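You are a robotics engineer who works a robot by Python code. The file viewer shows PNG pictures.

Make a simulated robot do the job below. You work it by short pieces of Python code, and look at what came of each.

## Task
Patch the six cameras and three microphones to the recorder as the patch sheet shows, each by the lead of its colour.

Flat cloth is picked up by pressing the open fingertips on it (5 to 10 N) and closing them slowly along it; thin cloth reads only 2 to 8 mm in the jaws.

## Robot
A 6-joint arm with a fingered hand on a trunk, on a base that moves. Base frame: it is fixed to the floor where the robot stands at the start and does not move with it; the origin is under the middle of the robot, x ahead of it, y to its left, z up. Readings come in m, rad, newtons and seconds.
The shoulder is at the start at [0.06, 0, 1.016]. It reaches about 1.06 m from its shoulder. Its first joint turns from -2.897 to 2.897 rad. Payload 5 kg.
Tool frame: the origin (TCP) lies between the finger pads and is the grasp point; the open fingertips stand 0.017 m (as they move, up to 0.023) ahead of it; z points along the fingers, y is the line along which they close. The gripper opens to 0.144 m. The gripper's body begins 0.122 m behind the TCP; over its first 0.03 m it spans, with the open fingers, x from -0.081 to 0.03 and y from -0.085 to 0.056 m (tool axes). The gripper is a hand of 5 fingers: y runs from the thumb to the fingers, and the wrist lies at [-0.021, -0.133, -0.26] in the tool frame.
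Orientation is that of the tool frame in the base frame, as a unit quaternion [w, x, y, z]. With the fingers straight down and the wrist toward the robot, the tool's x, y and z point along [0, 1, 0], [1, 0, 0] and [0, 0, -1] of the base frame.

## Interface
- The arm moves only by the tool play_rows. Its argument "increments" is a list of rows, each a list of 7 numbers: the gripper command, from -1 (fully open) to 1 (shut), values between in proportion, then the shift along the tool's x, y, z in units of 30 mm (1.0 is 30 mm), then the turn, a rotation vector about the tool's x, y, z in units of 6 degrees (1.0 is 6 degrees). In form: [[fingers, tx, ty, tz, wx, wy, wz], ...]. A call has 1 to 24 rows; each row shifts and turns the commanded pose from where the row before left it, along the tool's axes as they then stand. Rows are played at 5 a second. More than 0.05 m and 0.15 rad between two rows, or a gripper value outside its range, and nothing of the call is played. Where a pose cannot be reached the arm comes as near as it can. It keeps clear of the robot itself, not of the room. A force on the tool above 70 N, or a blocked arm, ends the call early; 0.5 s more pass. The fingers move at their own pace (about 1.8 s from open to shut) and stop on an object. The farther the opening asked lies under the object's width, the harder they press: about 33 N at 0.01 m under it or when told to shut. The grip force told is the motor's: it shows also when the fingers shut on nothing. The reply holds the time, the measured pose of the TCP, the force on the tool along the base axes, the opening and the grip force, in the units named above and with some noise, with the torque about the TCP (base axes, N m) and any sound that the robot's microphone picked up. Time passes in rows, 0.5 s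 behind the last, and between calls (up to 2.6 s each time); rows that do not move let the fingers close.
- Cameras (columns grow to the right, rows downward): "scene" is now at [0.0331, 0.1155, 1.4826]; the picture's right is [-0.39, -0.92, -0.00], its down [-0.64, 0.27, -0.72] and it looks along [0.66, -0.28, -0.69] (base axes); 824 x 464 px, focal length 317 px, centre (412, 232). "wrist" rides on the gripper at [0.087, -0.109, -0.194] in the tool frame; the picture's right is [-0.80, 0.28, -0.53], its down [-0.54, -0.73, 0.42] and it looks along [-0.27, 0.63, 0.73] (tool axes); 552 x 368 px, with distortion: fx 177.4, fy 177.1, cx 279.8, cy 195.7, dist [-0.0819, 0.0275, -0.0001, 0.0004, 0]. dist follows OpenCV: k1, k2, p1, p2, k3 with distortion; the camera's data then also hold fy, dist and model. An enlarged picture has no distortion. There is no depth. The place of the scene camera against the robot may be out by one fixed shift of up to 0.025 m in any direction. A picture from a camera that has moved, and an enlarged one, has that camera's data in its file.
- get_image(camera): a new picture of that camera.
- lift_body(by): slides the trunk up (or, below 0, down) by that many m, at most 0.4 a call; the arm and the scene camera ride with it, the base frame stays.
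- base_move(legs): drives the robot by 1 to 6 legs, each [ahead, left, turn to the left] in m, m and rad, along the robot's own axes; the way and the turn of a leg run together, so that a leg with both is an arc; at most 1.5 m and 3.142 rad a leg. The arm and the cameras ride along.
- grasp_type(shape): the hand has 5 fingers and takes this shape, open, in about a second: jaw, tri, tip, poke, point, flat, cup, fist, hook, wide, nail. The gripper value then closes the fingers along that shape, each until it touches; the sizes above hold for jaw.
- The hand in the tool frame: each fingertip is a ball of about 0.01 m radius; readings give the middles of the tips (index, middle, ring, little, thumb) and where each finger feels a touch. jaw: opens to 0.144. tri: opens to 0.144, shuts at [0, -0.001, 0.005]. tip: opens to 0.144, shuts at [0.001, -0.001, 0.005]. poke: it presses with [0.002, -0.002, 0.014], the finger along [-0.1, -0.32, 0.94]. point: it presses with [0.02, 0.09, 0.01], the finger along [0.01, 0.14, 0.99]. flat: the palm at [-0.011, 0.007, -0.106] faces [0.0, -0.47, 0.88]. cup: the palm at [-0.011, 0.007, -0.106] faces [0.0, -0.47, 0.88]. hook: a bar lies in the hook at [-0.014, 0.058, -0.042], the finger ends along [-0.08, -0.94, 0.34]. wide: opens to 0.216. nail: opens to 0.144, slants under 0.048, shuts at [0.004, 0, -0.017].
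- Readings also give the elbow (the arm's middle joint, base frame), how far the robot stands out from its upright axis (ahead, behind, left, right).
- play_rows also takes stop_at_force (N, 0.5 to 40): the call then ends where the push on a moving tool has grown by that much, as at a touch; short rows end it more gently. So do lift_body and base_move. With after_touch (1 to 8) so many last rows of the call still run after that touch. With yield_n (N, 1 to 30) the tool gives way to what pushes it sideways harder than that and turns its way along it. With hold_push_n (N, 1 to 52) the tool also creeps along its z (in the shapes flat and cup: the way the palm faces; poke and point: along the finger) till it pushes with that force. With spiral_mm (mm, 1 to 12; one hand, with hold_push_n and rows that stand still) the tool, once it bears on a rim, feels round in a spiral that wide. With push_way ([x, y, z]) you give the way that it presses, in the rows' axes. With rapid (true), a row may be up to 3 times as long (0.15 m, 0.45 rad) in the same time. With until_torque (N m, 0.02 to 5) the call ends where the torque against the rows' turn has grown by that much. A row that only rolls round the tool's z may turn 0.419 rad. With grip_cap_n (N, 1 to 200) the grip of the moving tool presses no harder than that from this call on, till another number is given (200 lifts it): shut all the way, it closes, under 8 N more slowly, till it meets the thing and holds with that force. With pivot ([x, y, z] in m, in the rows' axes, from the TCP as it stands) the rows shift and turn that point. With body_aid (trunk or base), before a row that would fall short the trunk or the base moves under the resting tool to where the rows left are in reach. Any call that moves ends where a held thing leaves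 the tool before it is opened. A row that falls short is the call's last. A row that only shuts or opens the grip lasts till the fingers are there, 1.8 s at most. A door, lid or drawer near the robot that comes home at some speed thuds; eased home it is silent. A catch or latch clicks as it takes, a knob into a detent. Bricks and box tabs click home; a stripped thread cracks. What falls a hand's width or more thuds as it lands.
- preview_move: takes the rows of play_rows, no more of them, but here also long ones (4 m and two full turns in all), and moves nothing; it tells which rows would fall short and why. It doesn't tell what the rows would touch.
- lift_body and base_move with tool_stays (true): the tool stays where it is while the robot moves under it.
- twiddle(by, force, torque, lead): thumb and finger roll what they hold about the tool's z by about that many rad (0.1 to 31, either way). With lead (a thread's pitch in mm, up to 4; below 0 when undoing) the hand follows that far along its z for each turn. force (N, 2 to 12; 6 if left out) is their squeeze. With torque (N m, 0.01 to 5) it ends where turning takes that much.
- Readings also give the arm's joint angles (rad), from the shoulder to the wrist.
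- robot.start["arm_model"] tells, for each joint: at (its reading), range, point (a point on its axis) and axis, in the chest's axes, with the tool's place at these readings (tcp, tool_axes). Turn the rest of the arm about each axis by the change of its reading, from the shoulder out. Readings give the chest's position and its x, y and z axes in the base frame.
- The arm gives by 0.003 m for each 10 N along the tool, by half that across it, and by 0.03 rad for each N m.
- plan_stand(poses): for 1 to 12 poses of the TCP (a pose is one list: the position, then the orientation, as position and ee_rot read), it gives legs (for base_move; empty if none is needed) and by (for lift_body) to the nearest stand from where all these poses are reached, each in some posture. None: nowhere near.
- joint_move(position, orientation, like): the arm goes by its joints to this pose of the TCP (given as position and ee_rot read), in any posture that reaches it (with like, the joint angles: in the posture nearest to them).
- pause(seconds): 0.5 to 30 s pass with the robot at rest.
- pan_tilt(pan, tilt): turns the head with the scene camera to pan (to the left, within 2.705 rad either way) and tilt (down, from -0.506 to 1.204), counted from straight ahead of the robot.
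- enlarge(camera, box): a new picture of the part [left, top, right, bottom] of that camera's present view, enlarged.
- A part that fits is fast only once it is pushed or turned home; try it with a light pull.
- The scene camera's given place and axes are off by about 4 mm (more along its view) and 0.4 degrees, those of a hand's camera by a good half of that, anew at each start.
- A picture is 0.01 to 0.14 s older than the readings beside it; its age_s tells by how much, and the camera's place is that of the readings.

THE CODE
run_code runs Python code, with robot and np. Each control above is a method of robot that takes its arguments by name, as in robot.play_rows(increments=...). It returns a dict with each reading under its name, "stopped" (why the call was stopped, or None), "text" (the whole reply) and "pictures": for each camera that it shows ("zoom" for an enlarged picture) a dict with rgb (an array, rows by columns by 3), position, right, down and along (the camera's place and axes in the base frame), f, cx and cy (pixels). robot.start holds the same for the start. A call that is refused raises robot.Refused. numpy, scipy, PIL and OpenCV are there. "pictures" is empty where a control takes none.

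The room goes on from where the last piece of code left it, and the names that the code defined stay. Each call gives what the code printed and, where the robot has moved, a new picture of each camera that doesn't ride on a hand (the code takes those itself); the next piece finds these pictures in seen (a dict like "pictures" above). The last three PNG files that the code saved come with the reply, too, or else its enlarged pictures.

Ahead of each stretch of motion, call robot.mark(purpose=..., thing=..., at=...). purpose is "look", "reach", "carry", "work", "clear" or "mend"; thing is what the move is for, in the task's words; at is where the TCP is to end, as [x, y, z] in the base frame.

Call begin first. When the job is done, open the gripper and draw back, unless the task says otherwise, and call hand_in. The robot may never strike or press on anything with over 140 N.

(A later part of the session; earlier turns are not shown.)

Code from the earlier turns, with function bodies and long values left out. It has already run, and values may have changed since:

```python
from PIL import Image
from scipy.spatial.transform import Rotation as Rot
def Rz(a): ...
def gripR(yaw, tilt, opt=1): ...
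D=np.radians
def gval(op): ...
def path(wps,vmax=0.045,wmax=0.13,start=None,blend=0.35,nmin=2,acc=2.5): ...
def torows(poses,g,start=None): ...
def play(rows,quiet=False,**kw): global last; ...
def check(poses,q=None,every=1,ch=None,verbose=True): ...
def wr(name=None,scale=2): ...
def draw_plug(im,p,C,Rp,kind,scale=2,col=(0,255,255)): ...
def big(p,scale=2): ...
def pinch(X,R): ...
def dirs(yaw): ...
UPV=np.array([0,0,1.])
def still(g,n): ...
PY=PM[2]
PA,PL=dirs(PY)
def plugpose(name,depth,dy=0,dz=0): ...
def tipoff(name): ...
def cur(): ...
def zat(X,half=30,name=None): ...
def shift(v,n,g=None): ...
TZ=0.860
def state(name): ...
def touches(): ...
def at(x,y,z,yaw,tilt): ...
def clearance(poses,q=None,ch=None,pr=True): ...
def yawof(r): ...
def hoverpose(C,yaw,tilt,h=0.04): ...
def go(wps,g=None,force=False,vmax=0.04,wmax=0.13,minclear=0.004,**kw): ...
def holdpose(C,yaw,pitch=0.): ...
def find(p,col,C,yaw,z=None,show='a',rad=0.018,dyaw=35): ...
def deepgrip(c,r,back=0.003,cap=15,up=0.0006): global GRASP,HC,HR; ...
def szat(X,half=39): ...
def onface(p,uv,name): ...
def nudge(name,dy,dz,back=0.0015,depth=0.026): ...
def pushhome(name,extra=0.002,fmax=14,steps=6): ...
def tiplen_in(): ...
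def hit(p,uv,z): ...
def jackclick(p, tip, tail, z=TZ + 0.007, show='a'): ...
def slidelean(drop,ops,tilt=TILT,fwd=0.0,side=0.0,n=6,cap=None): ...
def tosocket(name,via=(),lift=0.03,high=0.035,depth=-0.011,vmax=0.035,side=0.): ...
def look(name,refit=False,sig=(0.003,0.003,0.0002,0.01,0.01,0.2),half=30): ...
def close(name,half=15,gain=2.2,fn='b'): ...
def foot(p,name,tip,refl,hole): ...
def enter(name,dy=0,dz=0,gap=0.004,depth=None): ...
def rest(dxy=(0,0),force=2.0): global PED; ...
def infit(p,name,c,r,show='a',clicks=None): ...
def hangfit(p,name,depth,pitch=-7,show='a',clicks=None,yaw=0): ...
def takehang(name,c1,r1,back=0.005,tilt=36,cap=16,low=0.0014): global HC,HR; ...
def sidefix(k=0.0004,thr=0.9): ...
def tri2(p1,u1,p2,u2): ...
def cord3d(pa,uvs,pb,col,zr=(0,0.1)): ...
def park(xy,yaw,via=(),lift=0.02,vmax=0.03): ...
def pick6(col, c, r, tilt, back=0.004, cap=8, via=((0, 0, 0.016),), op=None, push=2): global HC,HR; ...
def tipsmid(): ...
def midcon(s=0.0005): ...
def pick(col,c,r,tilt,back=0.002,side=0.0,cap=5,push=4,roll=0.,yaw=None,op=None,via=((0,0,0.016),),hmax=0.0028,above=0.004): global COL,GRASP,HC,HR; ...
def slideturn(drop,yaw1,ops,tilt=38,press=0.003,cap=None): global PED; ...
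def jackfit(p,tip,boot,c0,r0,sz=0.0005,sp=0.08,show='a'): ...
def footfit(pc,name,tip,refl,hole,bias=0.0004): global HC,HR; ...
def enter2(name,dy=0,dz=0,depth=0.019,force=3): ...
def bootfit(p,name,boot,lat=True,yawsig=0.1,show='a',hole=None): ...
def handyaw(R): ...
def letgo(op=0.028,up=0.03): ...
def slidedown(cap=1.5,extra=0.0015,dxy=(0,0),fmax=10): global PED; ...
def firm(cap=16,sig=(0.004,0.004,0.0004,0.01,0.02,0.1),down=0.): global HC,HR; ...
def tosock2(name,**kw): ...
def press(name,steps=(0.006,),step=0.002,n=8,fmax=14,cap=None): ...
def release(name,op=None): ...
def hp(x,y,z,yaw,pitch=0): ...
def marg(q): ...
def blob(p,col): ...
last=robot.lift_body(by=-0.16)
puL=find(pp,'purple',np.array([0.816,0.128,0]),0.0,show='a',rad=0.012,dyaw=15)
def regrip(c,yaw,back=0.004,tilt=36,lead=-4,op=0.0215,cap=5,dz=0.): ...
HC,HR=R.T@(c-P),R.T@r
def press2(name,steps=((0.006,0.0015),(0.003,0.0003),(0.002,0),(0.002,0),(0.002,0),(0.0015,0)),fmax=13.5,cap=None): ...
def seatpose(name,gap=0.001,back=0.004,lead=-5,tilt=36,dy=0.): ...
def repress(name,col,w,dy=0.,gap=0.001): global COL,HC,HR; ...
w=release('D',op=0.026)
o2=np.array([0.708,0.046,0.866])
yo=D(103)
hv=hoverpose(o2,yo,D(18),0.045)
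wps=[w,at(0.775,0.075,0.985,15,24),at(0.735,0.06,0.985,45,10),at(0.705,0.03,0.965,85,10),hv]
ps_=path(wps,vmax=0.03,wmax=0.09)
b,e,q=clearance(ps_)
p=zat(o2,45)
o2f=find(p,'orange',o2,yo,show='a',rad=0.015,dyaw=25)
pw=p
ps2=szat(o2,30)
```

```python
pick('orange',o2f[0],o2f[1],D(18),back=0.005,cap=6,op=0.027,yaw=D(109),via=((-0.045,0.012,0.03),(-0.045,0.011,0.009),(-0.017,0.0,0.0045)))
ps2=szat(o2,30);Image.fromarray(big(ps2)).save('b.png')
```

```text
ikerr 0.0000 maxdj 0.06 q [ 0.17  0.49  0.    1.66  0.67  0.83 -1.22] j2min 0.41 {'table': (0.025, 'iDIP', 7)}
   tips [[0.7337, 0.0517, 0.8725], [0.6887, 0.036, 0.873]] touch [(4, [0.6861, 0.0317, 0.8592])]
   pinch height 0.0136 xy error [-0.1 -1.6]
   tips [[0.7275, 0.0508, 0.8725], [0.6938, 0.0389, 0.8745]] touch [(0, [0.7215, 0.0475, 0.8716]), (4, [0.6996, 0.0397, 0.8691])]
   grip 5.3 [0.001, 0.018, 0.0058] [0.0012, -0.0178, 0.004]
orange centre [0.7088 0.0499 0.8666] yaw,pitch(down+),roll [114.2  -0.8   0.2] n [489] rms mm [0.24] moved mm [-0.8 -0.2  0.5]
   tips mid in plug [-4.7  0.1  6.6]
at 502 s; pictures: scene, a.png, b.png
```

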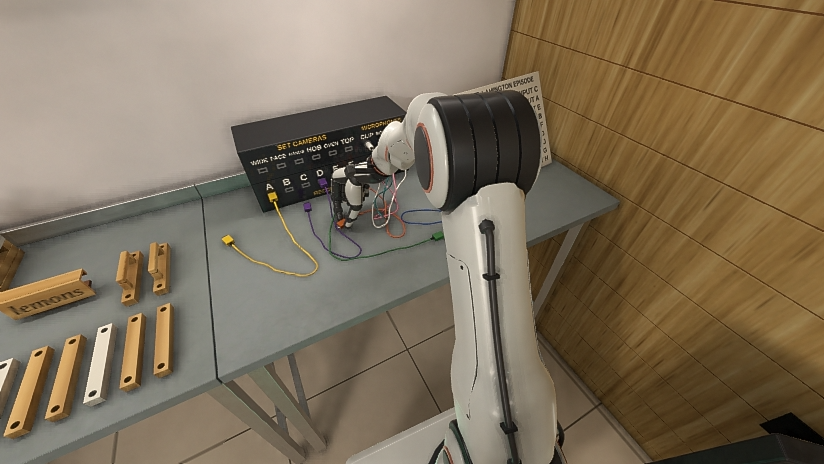

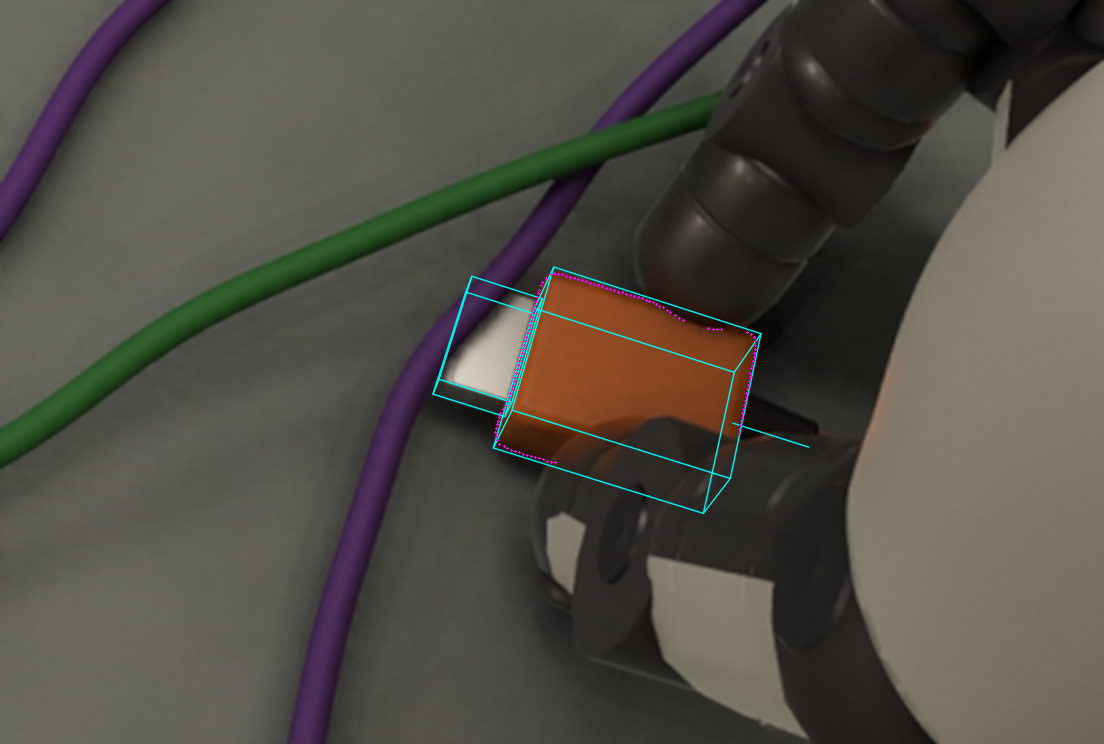

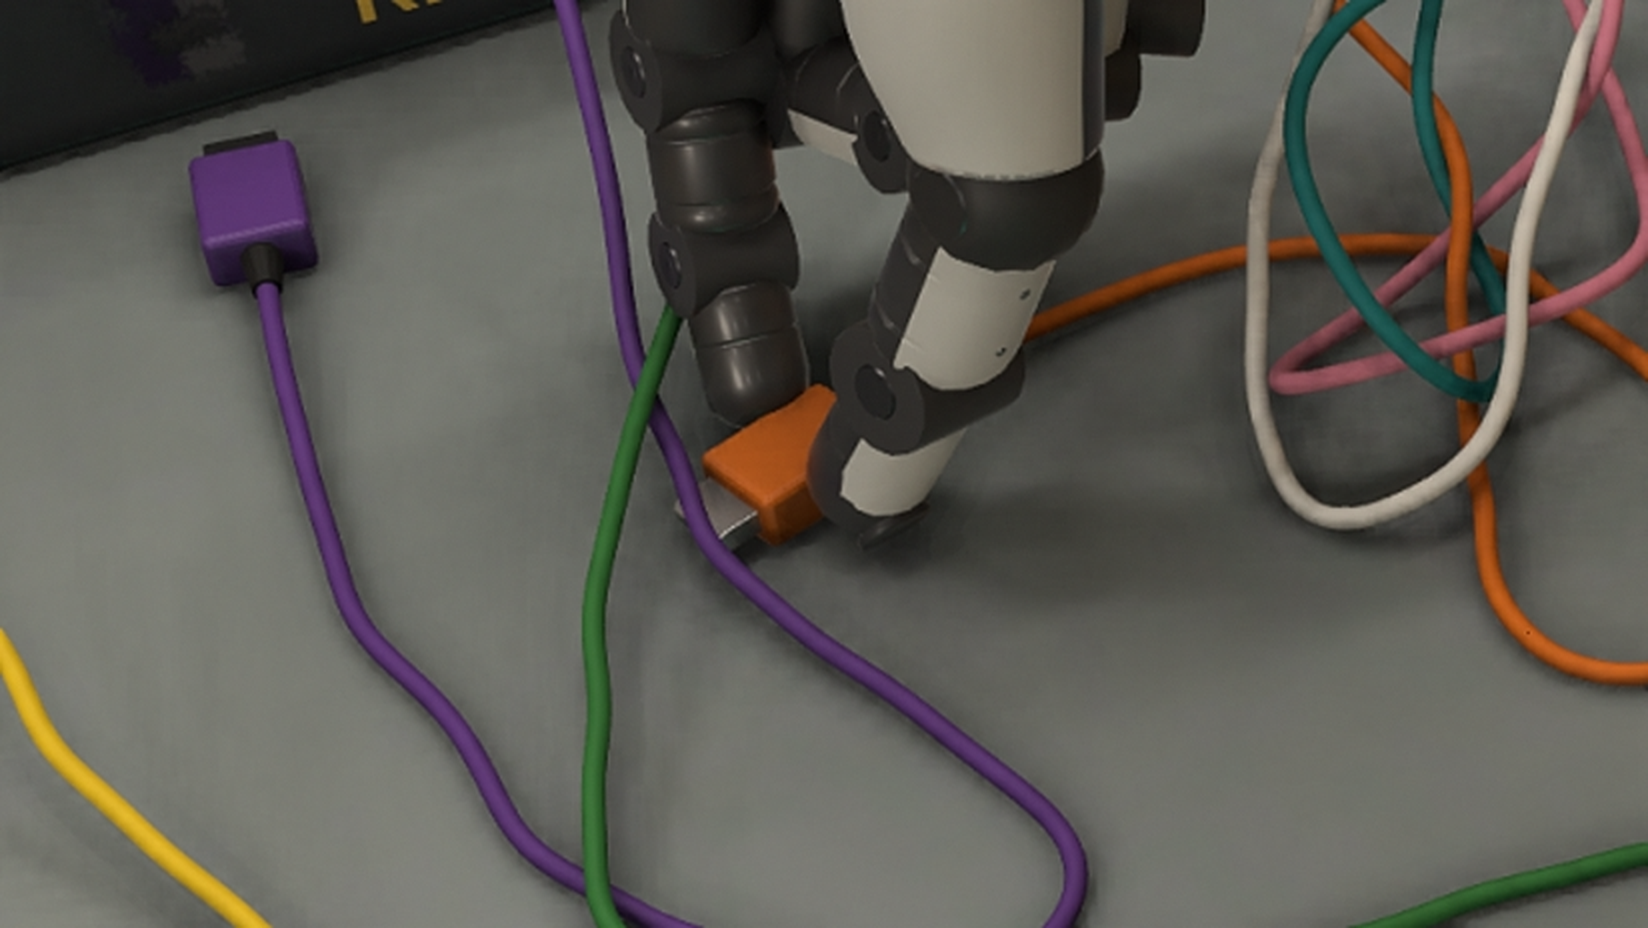

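```python
puL=find(ps2,'purple',puL[0],yawof(puL[1]),show='b',rad=0.01,dyaw=15)
P,R=cur();C0=P+R@HC;y0=np.degrees(yawof(R@HR));a0=dirs(D(y0))[0];py=yawof(puL[1]);Cp=np.r_[puL[0][:2],TZ+0.018]+0.001*dirs(py)[0];PED=(Cp,py)
wps=[hp(*(C0-0.011*a0+0.004*UPV),y0),hp(*(C0-0.017*a0+0.045*UPV),y0),hp(0.745,0.045,0.945,70,7),hp(0.785,0.095,0.95,25,3),hp(0.808,0.126,0.935,np.degrees(py)),holdpose(Cp+0.02*UPV,py),holdpose(Cp+0.005*UPV,py)]
robot.mark(purpose='carry',thing='orange plug, rested on a flat plug for a deeper grip',at=list(map(float,holdpose(Cp,py)[0])))
ps_=path(wps,vmax=0.016,wmax=0.09);print(len(ps_));clearance(ps_)
k=6;r=play(torows(ps_[:k],1),quiet=True);touches();print(r['stopped'])
P,R=cur();p=zat(P+R@HC,40);im=big(p);draw_plug(im,p,P+R@HC,R@HR,'h');Image.fromarray(im).save('a.png');print((P+R@HC).round(3))
```

```text
coarse score 0.81 moved mm [0.6 0.2 0. ]
purple centre [0.8187 0.129  0.866 ] yaw,pitch(down+),roll [-3.5  0.   0. ] n [354] rms mm [0.15] moved mm [ 0.   0.1 -0. ]
32
ikerr 0.0000 maxdj 0.26 q [-0.39  1.    0.    0.76 -1.28  1.85  1.71] j2min 0.30 {'panel': (0.029, 'tIP', 31), 'table': (0.023, 'iDIP', 0)}
   tips [[0.7413, 0.0373, 0.925], [0.7061, 0.0295, 0.9248]] touch [(0, [0.7339, 0.0354, 0.9232]), (4, [0.7141, 0.0318, 0.9229])]
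None
[0.722 0.038 0.919]
at 504 s; pictures: scene, b.png, a.png
```

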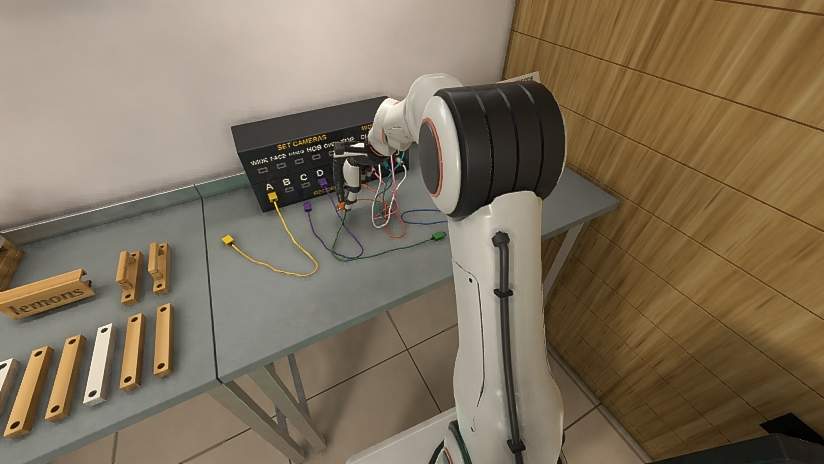

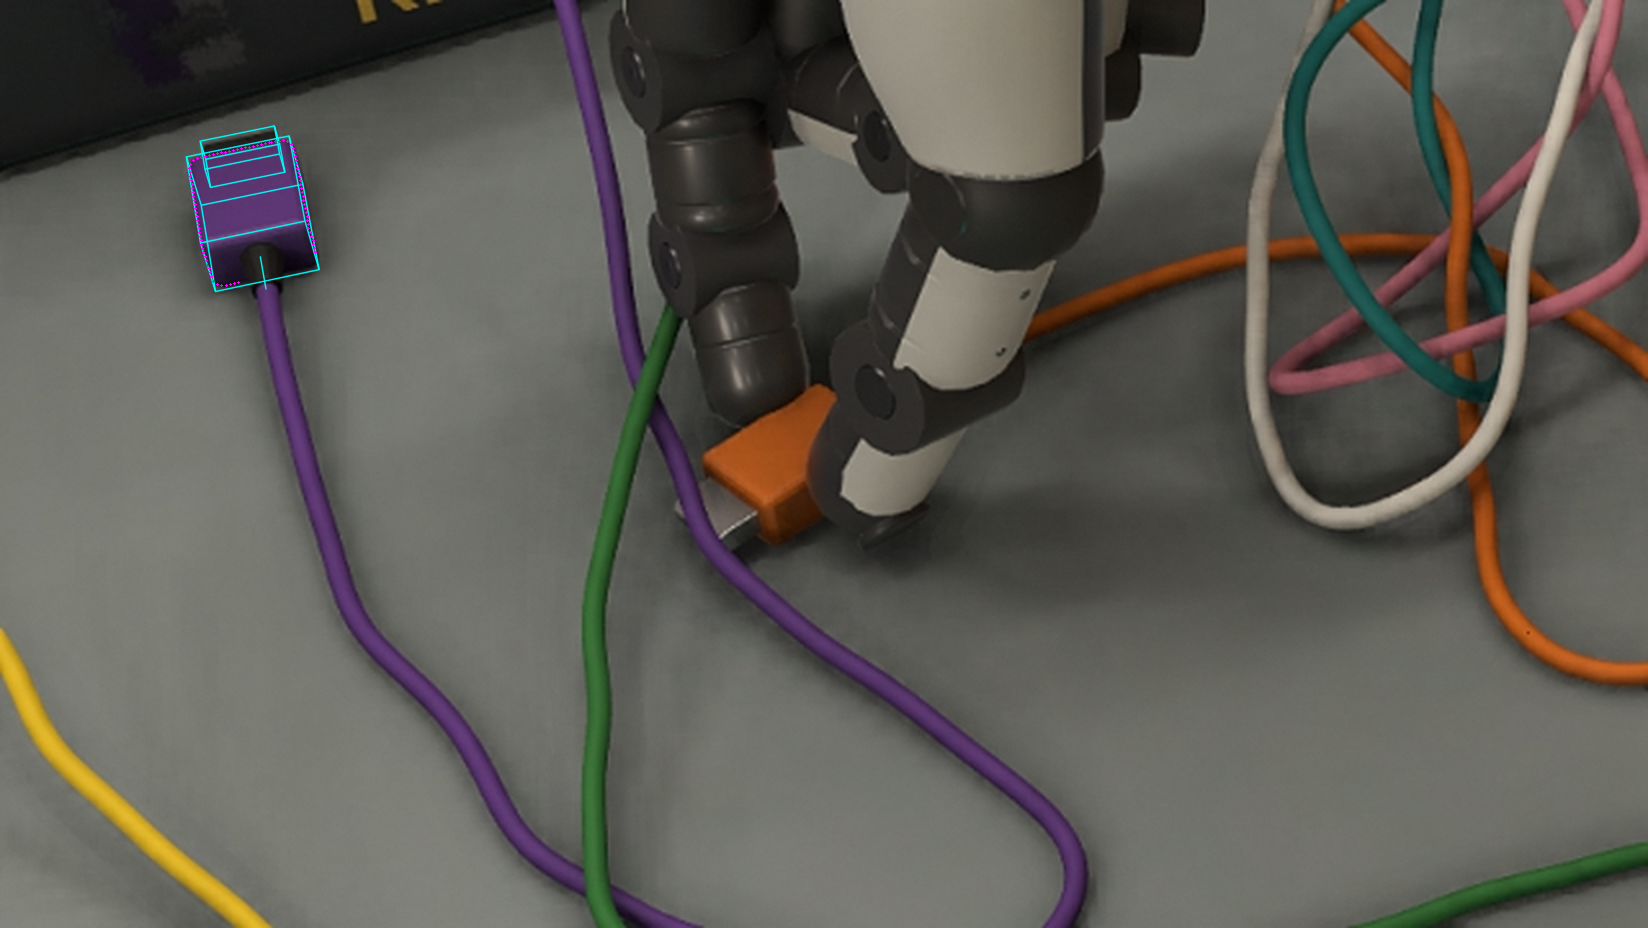

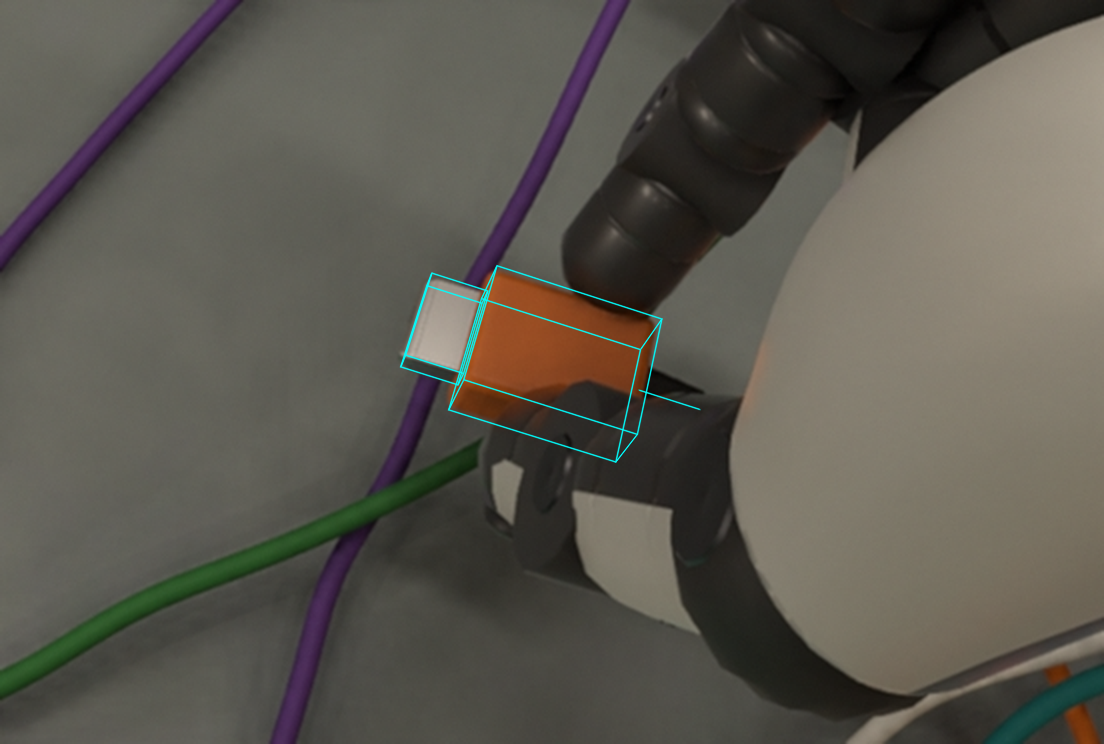

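```python
r=go(wps[2:],g=1,vmax=0.018,wmax=0.095);touches()
p=zat(Cp,35);P,R=cur();im=big(p);im=np.clip(255*(im/255.)**0.7,0,255).astype(np.uint8);draw_plug(im,p,P+R@HC,R@HR,'h');draw_plug(im,p,*puL,'h',col=(255,255,0));Image.fromarray(im).save('a.png');print('over pedestal by mm',((P+R@HC-Cp)*1000).round(1))
```

```text
ikerr 0.0000 maxdj 0.28 q [-0.39  1.    0.    0.76 -1.28  1.85  1.71] j2min 0.30 {'panel': (0.029, 'tIP', 24), 'table': (0.037, 'iDIP', 24)}
t 510.0 | position [0.8135, 0.1286, 0.8923] | ee_rot [0.013, 0.985, -0.079, 0.15] | ft_force [0.8, -0.6, -0.1] | ft_torque [-0.04, -0.04, 0.0] | opening 0.0128 | finger_force 6.3 | joint angles [-0.386, 1.007, 0.0, 0.75, -1.285, 1.862, 1.709]
   > touch: [[-0.0003, 0.0122, 0.0089], -, -, -, [-0.0002, -0.0085, 0.008]]
   > joints allow a turn about the tool's z of: [0.175, -1.745]
   tips [0.0012, 0.019, 0.0052] [0.0006, -0.0151, 0.0035] stopped: None
   tips [[0.8131, 0.1094, 0.8877], [0.8175, 0.1432, 0.8891]] touch [(0, [0.8139, 0.1162, 0.8837]), (4, [0.817, 0.1366, 0.8846])]
over pedestal by mm [ 0.1 -0.8  3.6]
at 510 s; pictures: scene, a.png
```

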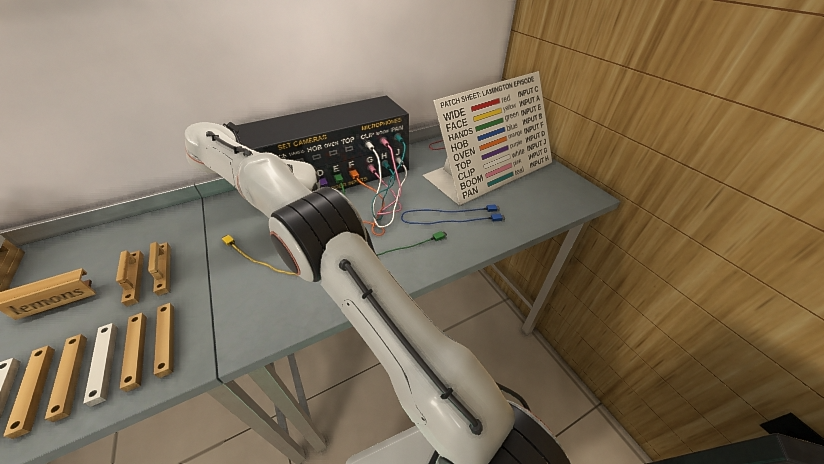

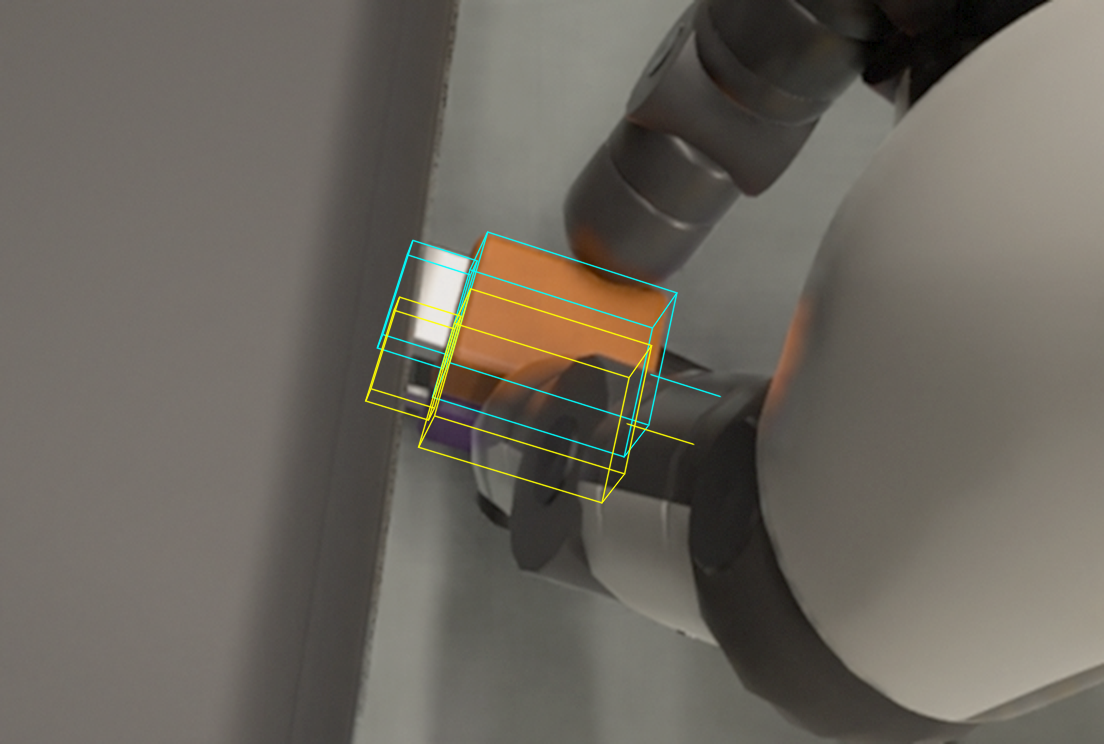

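```python
h,F=rest(force=1.5)
P,R=cur();hy=handyaw(R);print(np.degrees(hy));PED=(PED[0],hy)
p=slidelean(h+0.0012,[None],D(33),n=6,cap=1.8);PED=(PED[0],py);print('tips above axis',((tipsmid()-PED[0])*1000).round(1))
```

```text
rest: stopped True pinch above axis mm 9.4 Fz 1.5 tips [0.0012, 0.019, 0.0052] [0.0006, -0.0151, 0.0035]
-9.170437531477187
ikerr 0.0000 maxdj 0.12 q [-0.43  0.84  0.    1.17 -1.33  1.5   2.27] j2min 0.84 {'panel': (0.024, 'camera', 1), 'table': (0.023, 'iDIP', 5)}
   tips [[0.8131, 0.1107, 0.8764], [0.816, 0.1439, 0.8779]] touch [(0, [0.8119, 0.1167, 0.8769]), (4, [0.8151, 0.1369, 0.8766])]
   F [-0.2, 0.8, -0.8] grip 1.5 pinch-ped [-5.1  0.1 -1.2]
tips above axis [-5.6 -1.5 -0.5]
at 513 s; pictures: scene, b.png, a.png
```

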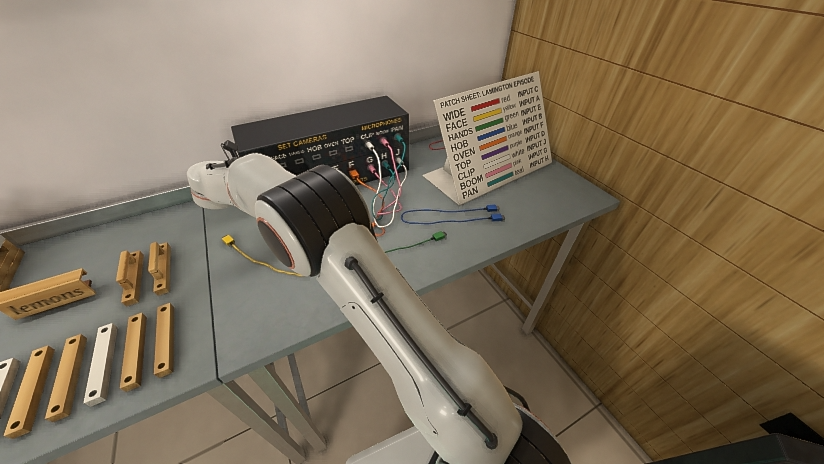

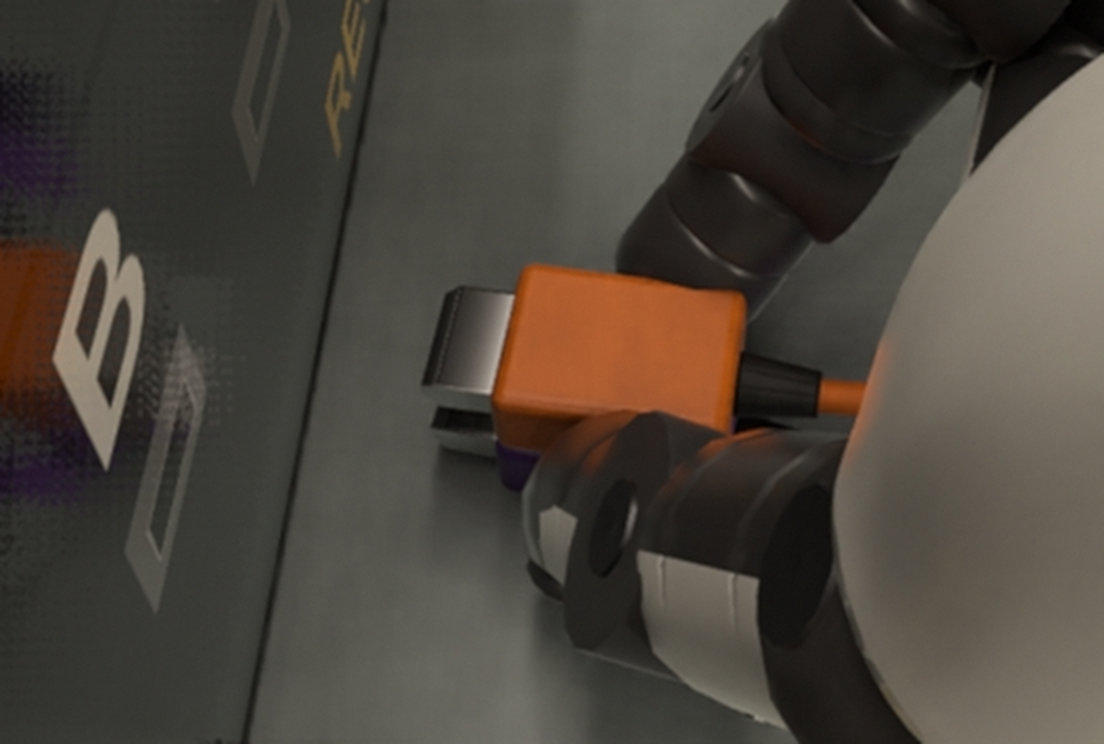

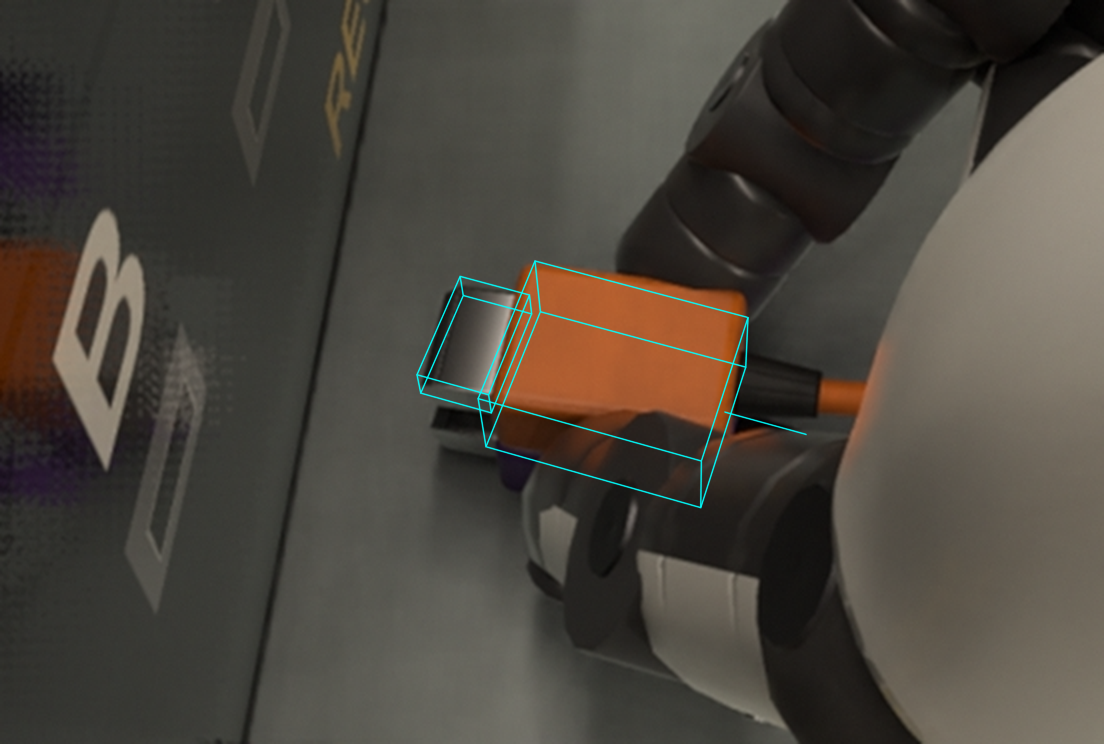

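```python
PED=(PED[0],D(-1))
p,c,r=firm(cap=16)
def tipsin(c,r):
    P,R=cur();print('   tips in plug (index, thumb)',((np.array(last['fingertips'])[[0,4]]@R.T+P-c)@r*1000).round(1).tolist(),'grip',last['finger_force'])
tipsin(c,r)
p,c,r=tosock2('OVEN',lift=0.05,high=0.004,via=[holdpose(np.array([0.806,0.08,0.975]),PY)],depth=-0.008,vmax=0.025);tipsin(c,r)
```

```text
grip 7.4 F [0.8, -0.1, 2.2]
orange centre [0.8199 0.1278 0.8784] yaw,pitch(down+),roll [-2.7 -0.4 -0.1] n [698] rms mm [0.25] moved mm [-0.7  0.5  0.4]
   tips mid in plug [-5.4  0.6 -1.7] in-hand tilt 32.4
   tips in plug (index, thumb) [[-6.5, -15.2, -2.5], [-4.4, 16.4, -1.0]] grip 7.4
ikerr 0.0000 maxdj 0.08 q [-0.24  0.59  0.    1.28 -1.25  1.31  2.02] j2min 0.54 {'panel': (0.023, 'ttip', 9), 'table': (0.033, 'iDIP', 0)}
None
pinch-socket [-34.6   1.4  -1.2] F [-1.2 -0.5  0.1] T [0.03, -0.04, -0.02] grip 6.7 op 0.0102 tips [0.0028 0.0178 0.0062] [ 0.0005 -0.0141  0.004 ] []
panel fit at OVEN back -0.3 left -0.6 mm, yaw 4.92 deg, corr 0.44
tip-socket mm [-6.8  0.7 -0. ]
grip 6.7
orange centre [0.8404 0.0172 0.9957] yaw,pitch(down+),roll [ 3.6 -1.3 -0.1] n [488] rms mm [0.26] moved mm [ 0.2 -0.7  0.2]
[-6.7 -0.5  0.7] [-1.3 -1.3 -0.1]
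   tips in plug (index, thumb) [[-4.6, -16.2, -1.7], [-5.0, 15.8, -0.9]] grip 6.7
at 516 s; pictures: scene, c.png, a.png, b.png
```

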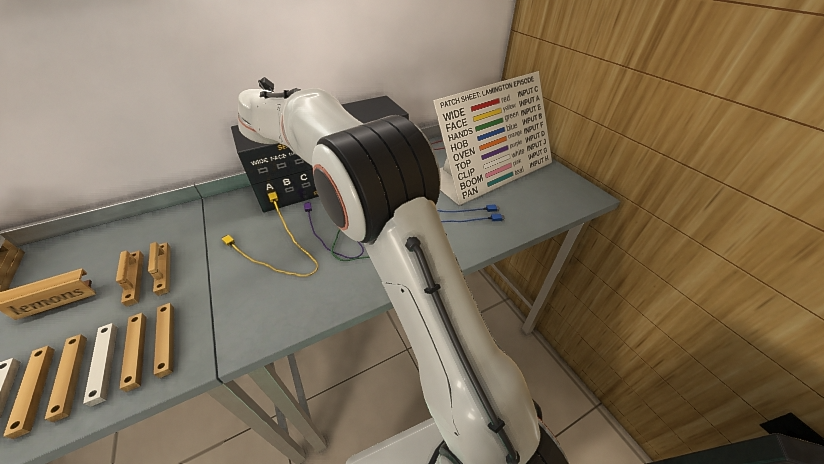

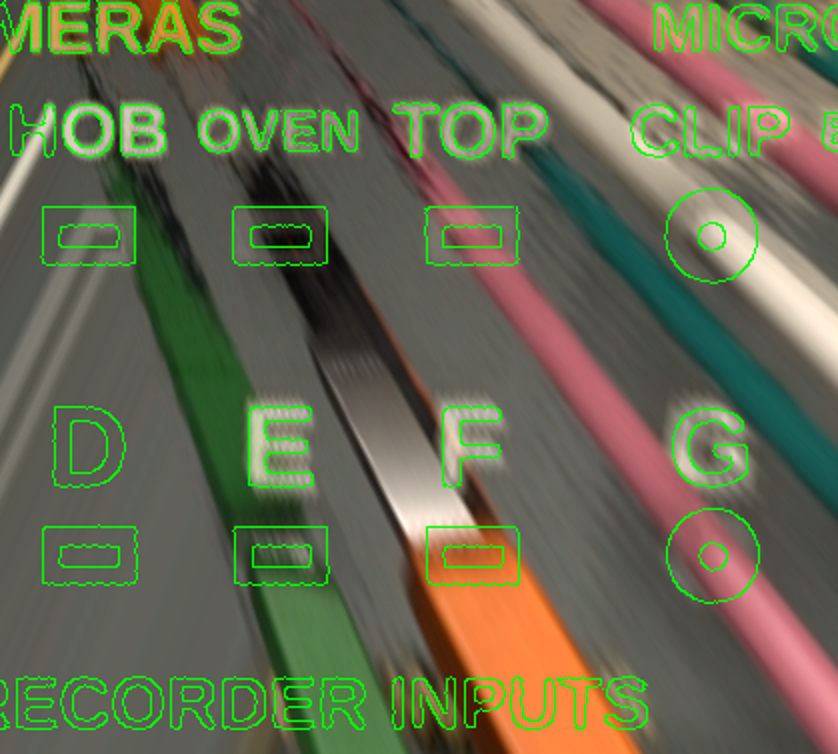

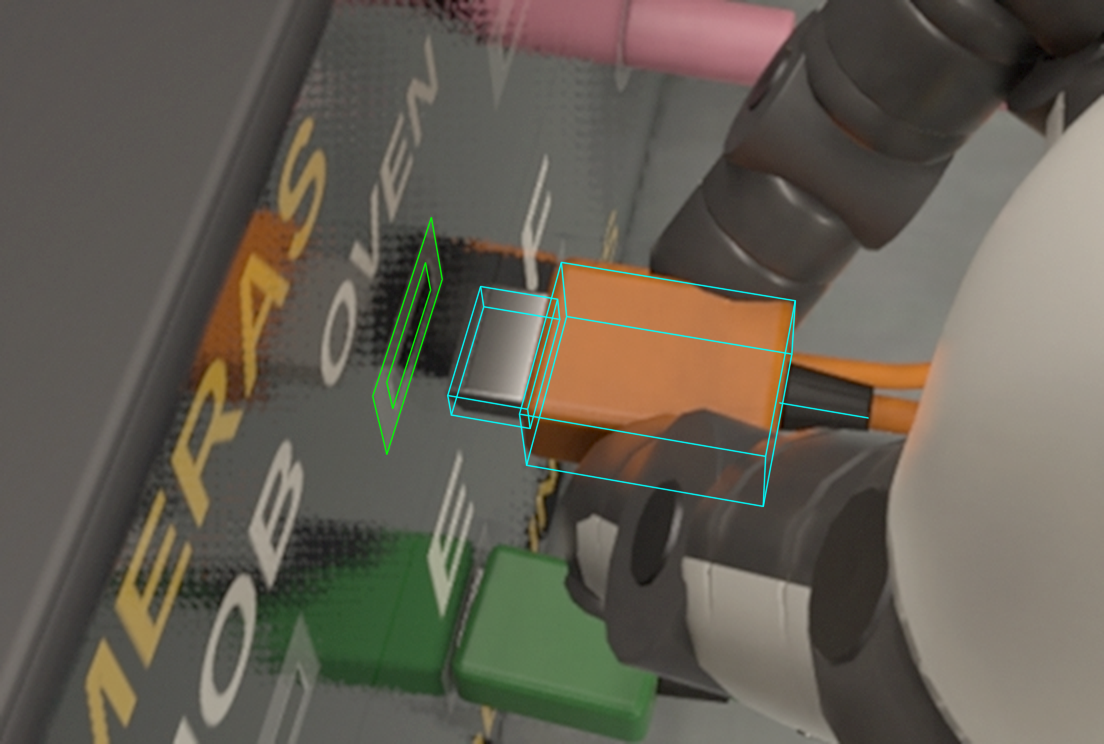

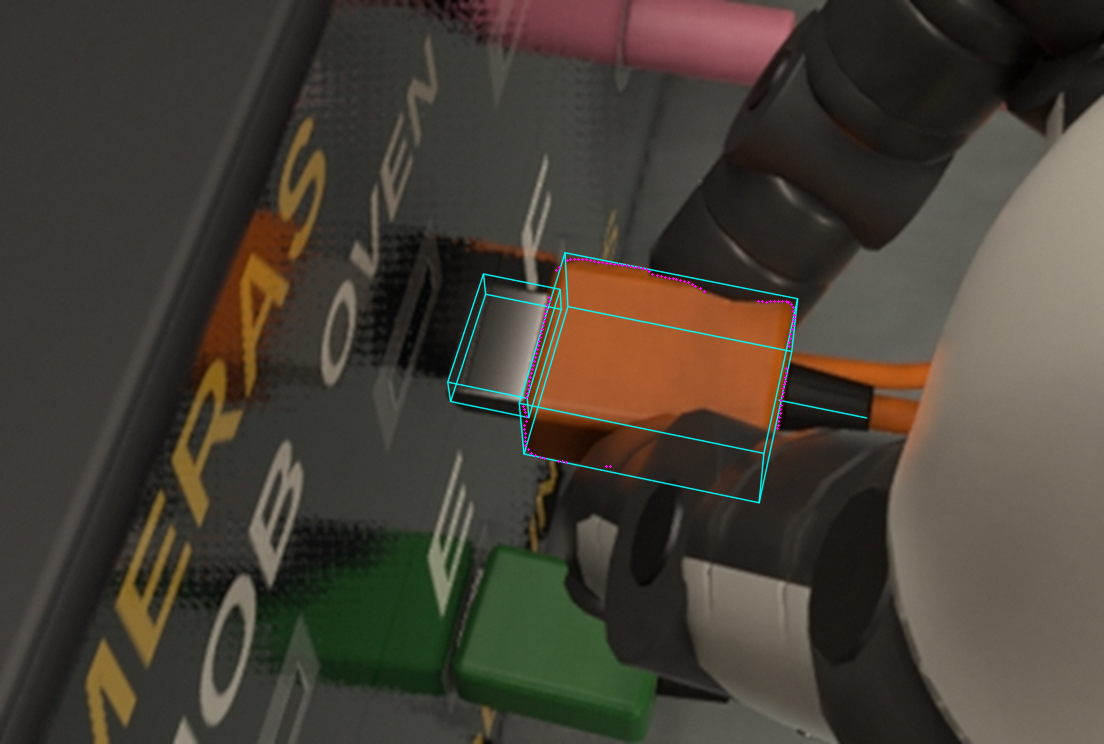

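```python
P,R=cur();c=c+0.0006*PL;r=Rz(D(1.3))@Rz(yawof(r))@Rot.from_rotvec([0,D(-0.5),0]).as_matrix();HC,HR=R.T@(c-P),R.T@r;print(tipoff('OVEN').round(1))
robot.mark(purpose='work',thing='orange plug into OVEN',at=list(map(float,plugpose('OVEN',0.009)[0])))
t=tipoff('OVEN')/1000
play(shift(PA*(-0.0035-t[0])+PL*(-0.0005-t[1])+UPV*(-0.0005-t[2]),1)+still(1,1),quiet=True,grip_cap_n=18);print(tipoff('OVEN').round(1),last['finger_force']);pc=close('OVEN',gain=2.6)
```

```text
[-6.6  0.6  0.4]
[-2.3 -1.5 -0.3] 8.6
at 517 s; pictures: scene, b.png
```

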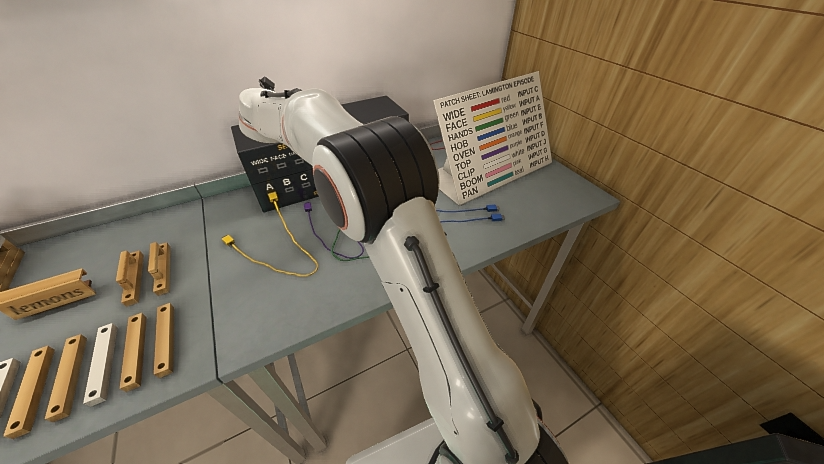

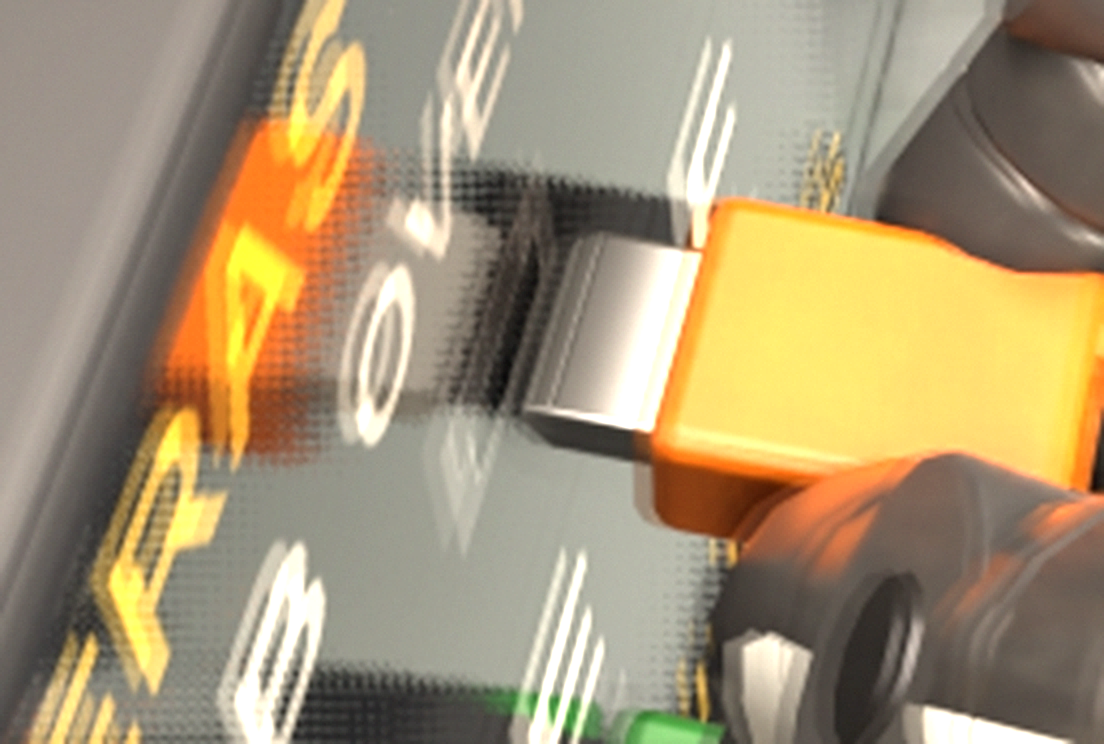

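```python
pc=close('OVEN',gain=2.4)
```

```text
at 517 s; pictures: b.png
```

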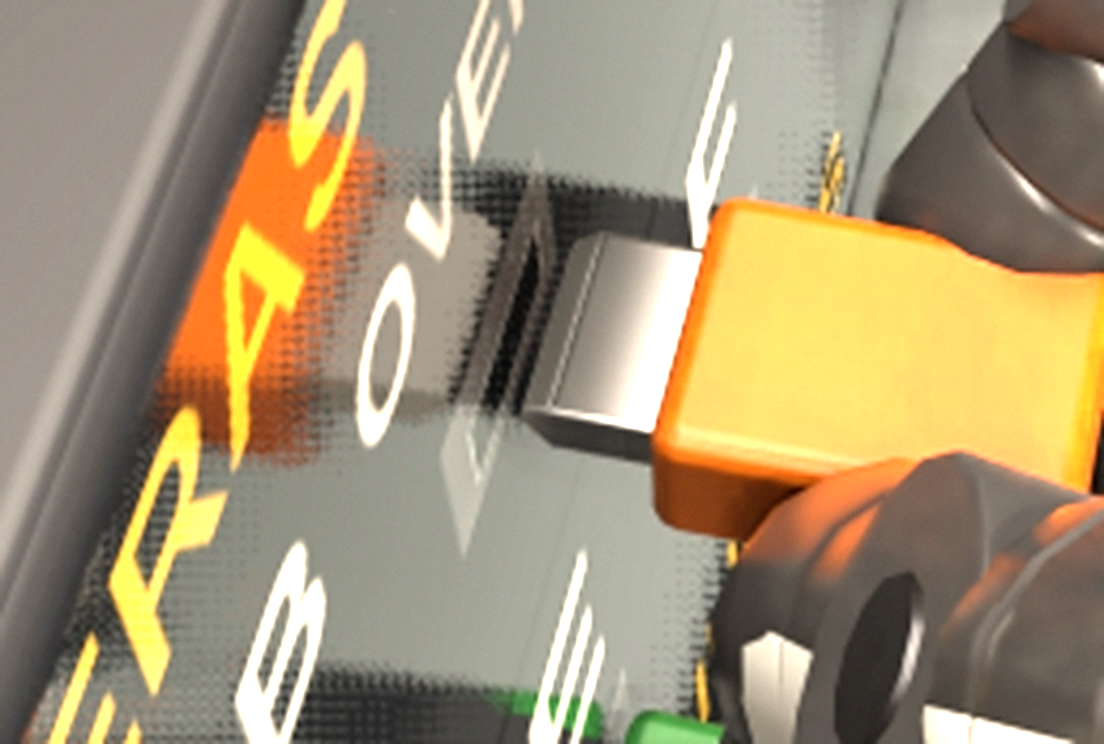

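```python
e=foot(pc,'OVEN',(551,329),(473,317),(500.5,353.5))
r=enter('OVEN',-e[1],-e[2]*0.5,gap=0.003)
if tipoff('OVEN')[0]>0.3: ok=press2('OVEN',steps=((0.006,0.0015),))
robot.get_image(camera='wrist');pc=close('OVEN',half=22,gain=1.8)
```

```text
foot-hole mm [-0.  -2.6 -0.5]
True [ 2.8  0.6 -1.2]
pinch-socket [-24.8   2.9  -3.2] F [-0.9 -1.  -0.8] T [0.01, -0.02, -0.01] grip 14.4 op 0.0117 tips [0.0005 0.0171 0.0064] [ 0.0005 -0.0139  0.0042] []
pinch-socket [-21.7   4.2  -2. ] F [-7.5 -2.3 -0.5] T [-0.04, 0.02, -0.06] grip 17.8 op 0.011 tips [0.0009 0.0174 0.0057] [-0.0021 -0.0115  0.003 ] []
NO SNAP [ 6.   1.9 -0. ]
at 520 s; pictures: scene, b.png
```

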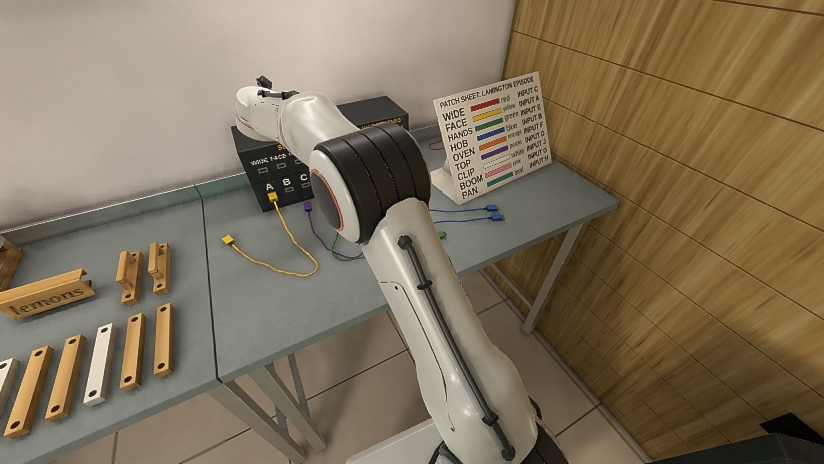

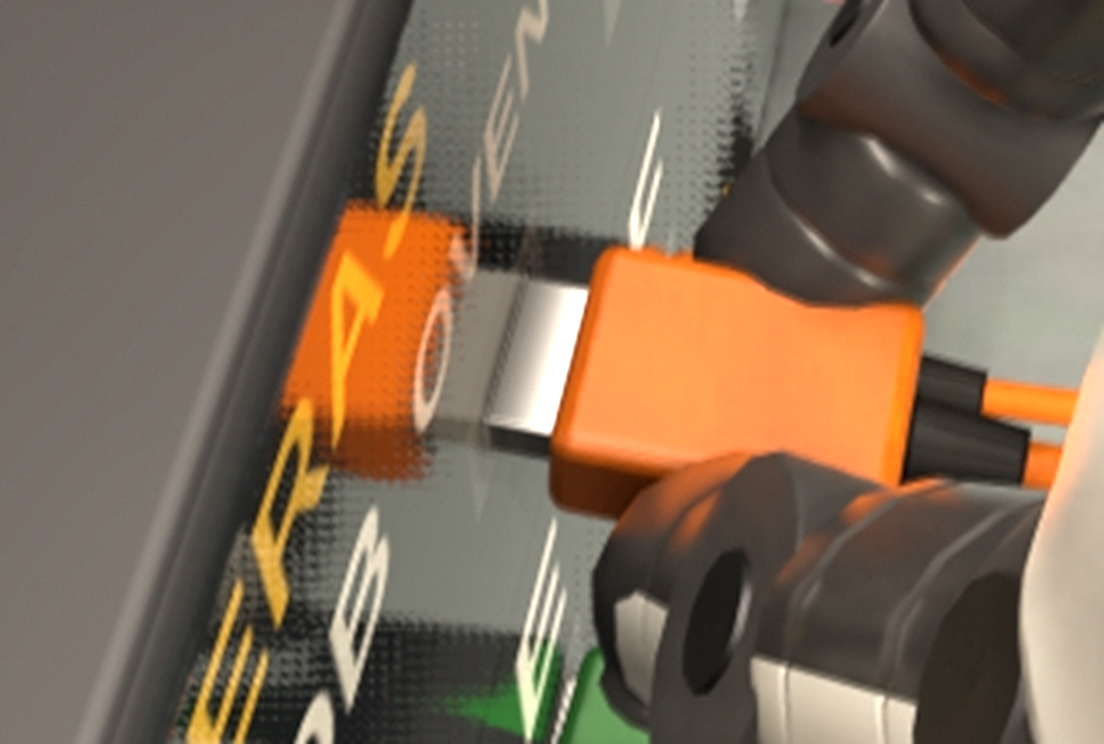

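```python
ok=press2('OVEN',steps=((0.003,0.0),(0.002,0.0),(0.002,0),(0.0015,0)))
if ok: r_=play(shift(PA*0.0015,1),quiet=True);state('OVEN')
robot.get_image(camera='wrist');pc=close('OVEN',half=22,gain=1.8)
```

```text
pinch-socket [-18.8   3.3  -3.4] F [-12.2  -1.7  -0.5] T [-0.05, 0.02, -0.1] grip 17.7 op 0.0112 tips [0.0009 0.0174 0.0057] [-0.0021 -0.0115  0.003 ] []
pinch-socket [-18.2   3.8  -2.2] F [-14.3  -1.5  -1.2] T [-0.05, 0.02, -0.12] grip 17.9 op 0.0112 tips [0.0009 0.0174 0.0057] [-0.0029 -0.0117  0.003 ] []
NO SNAP [ 9.4  1.4 -0.4]
at 521 s; pictures: scene, b.png
```

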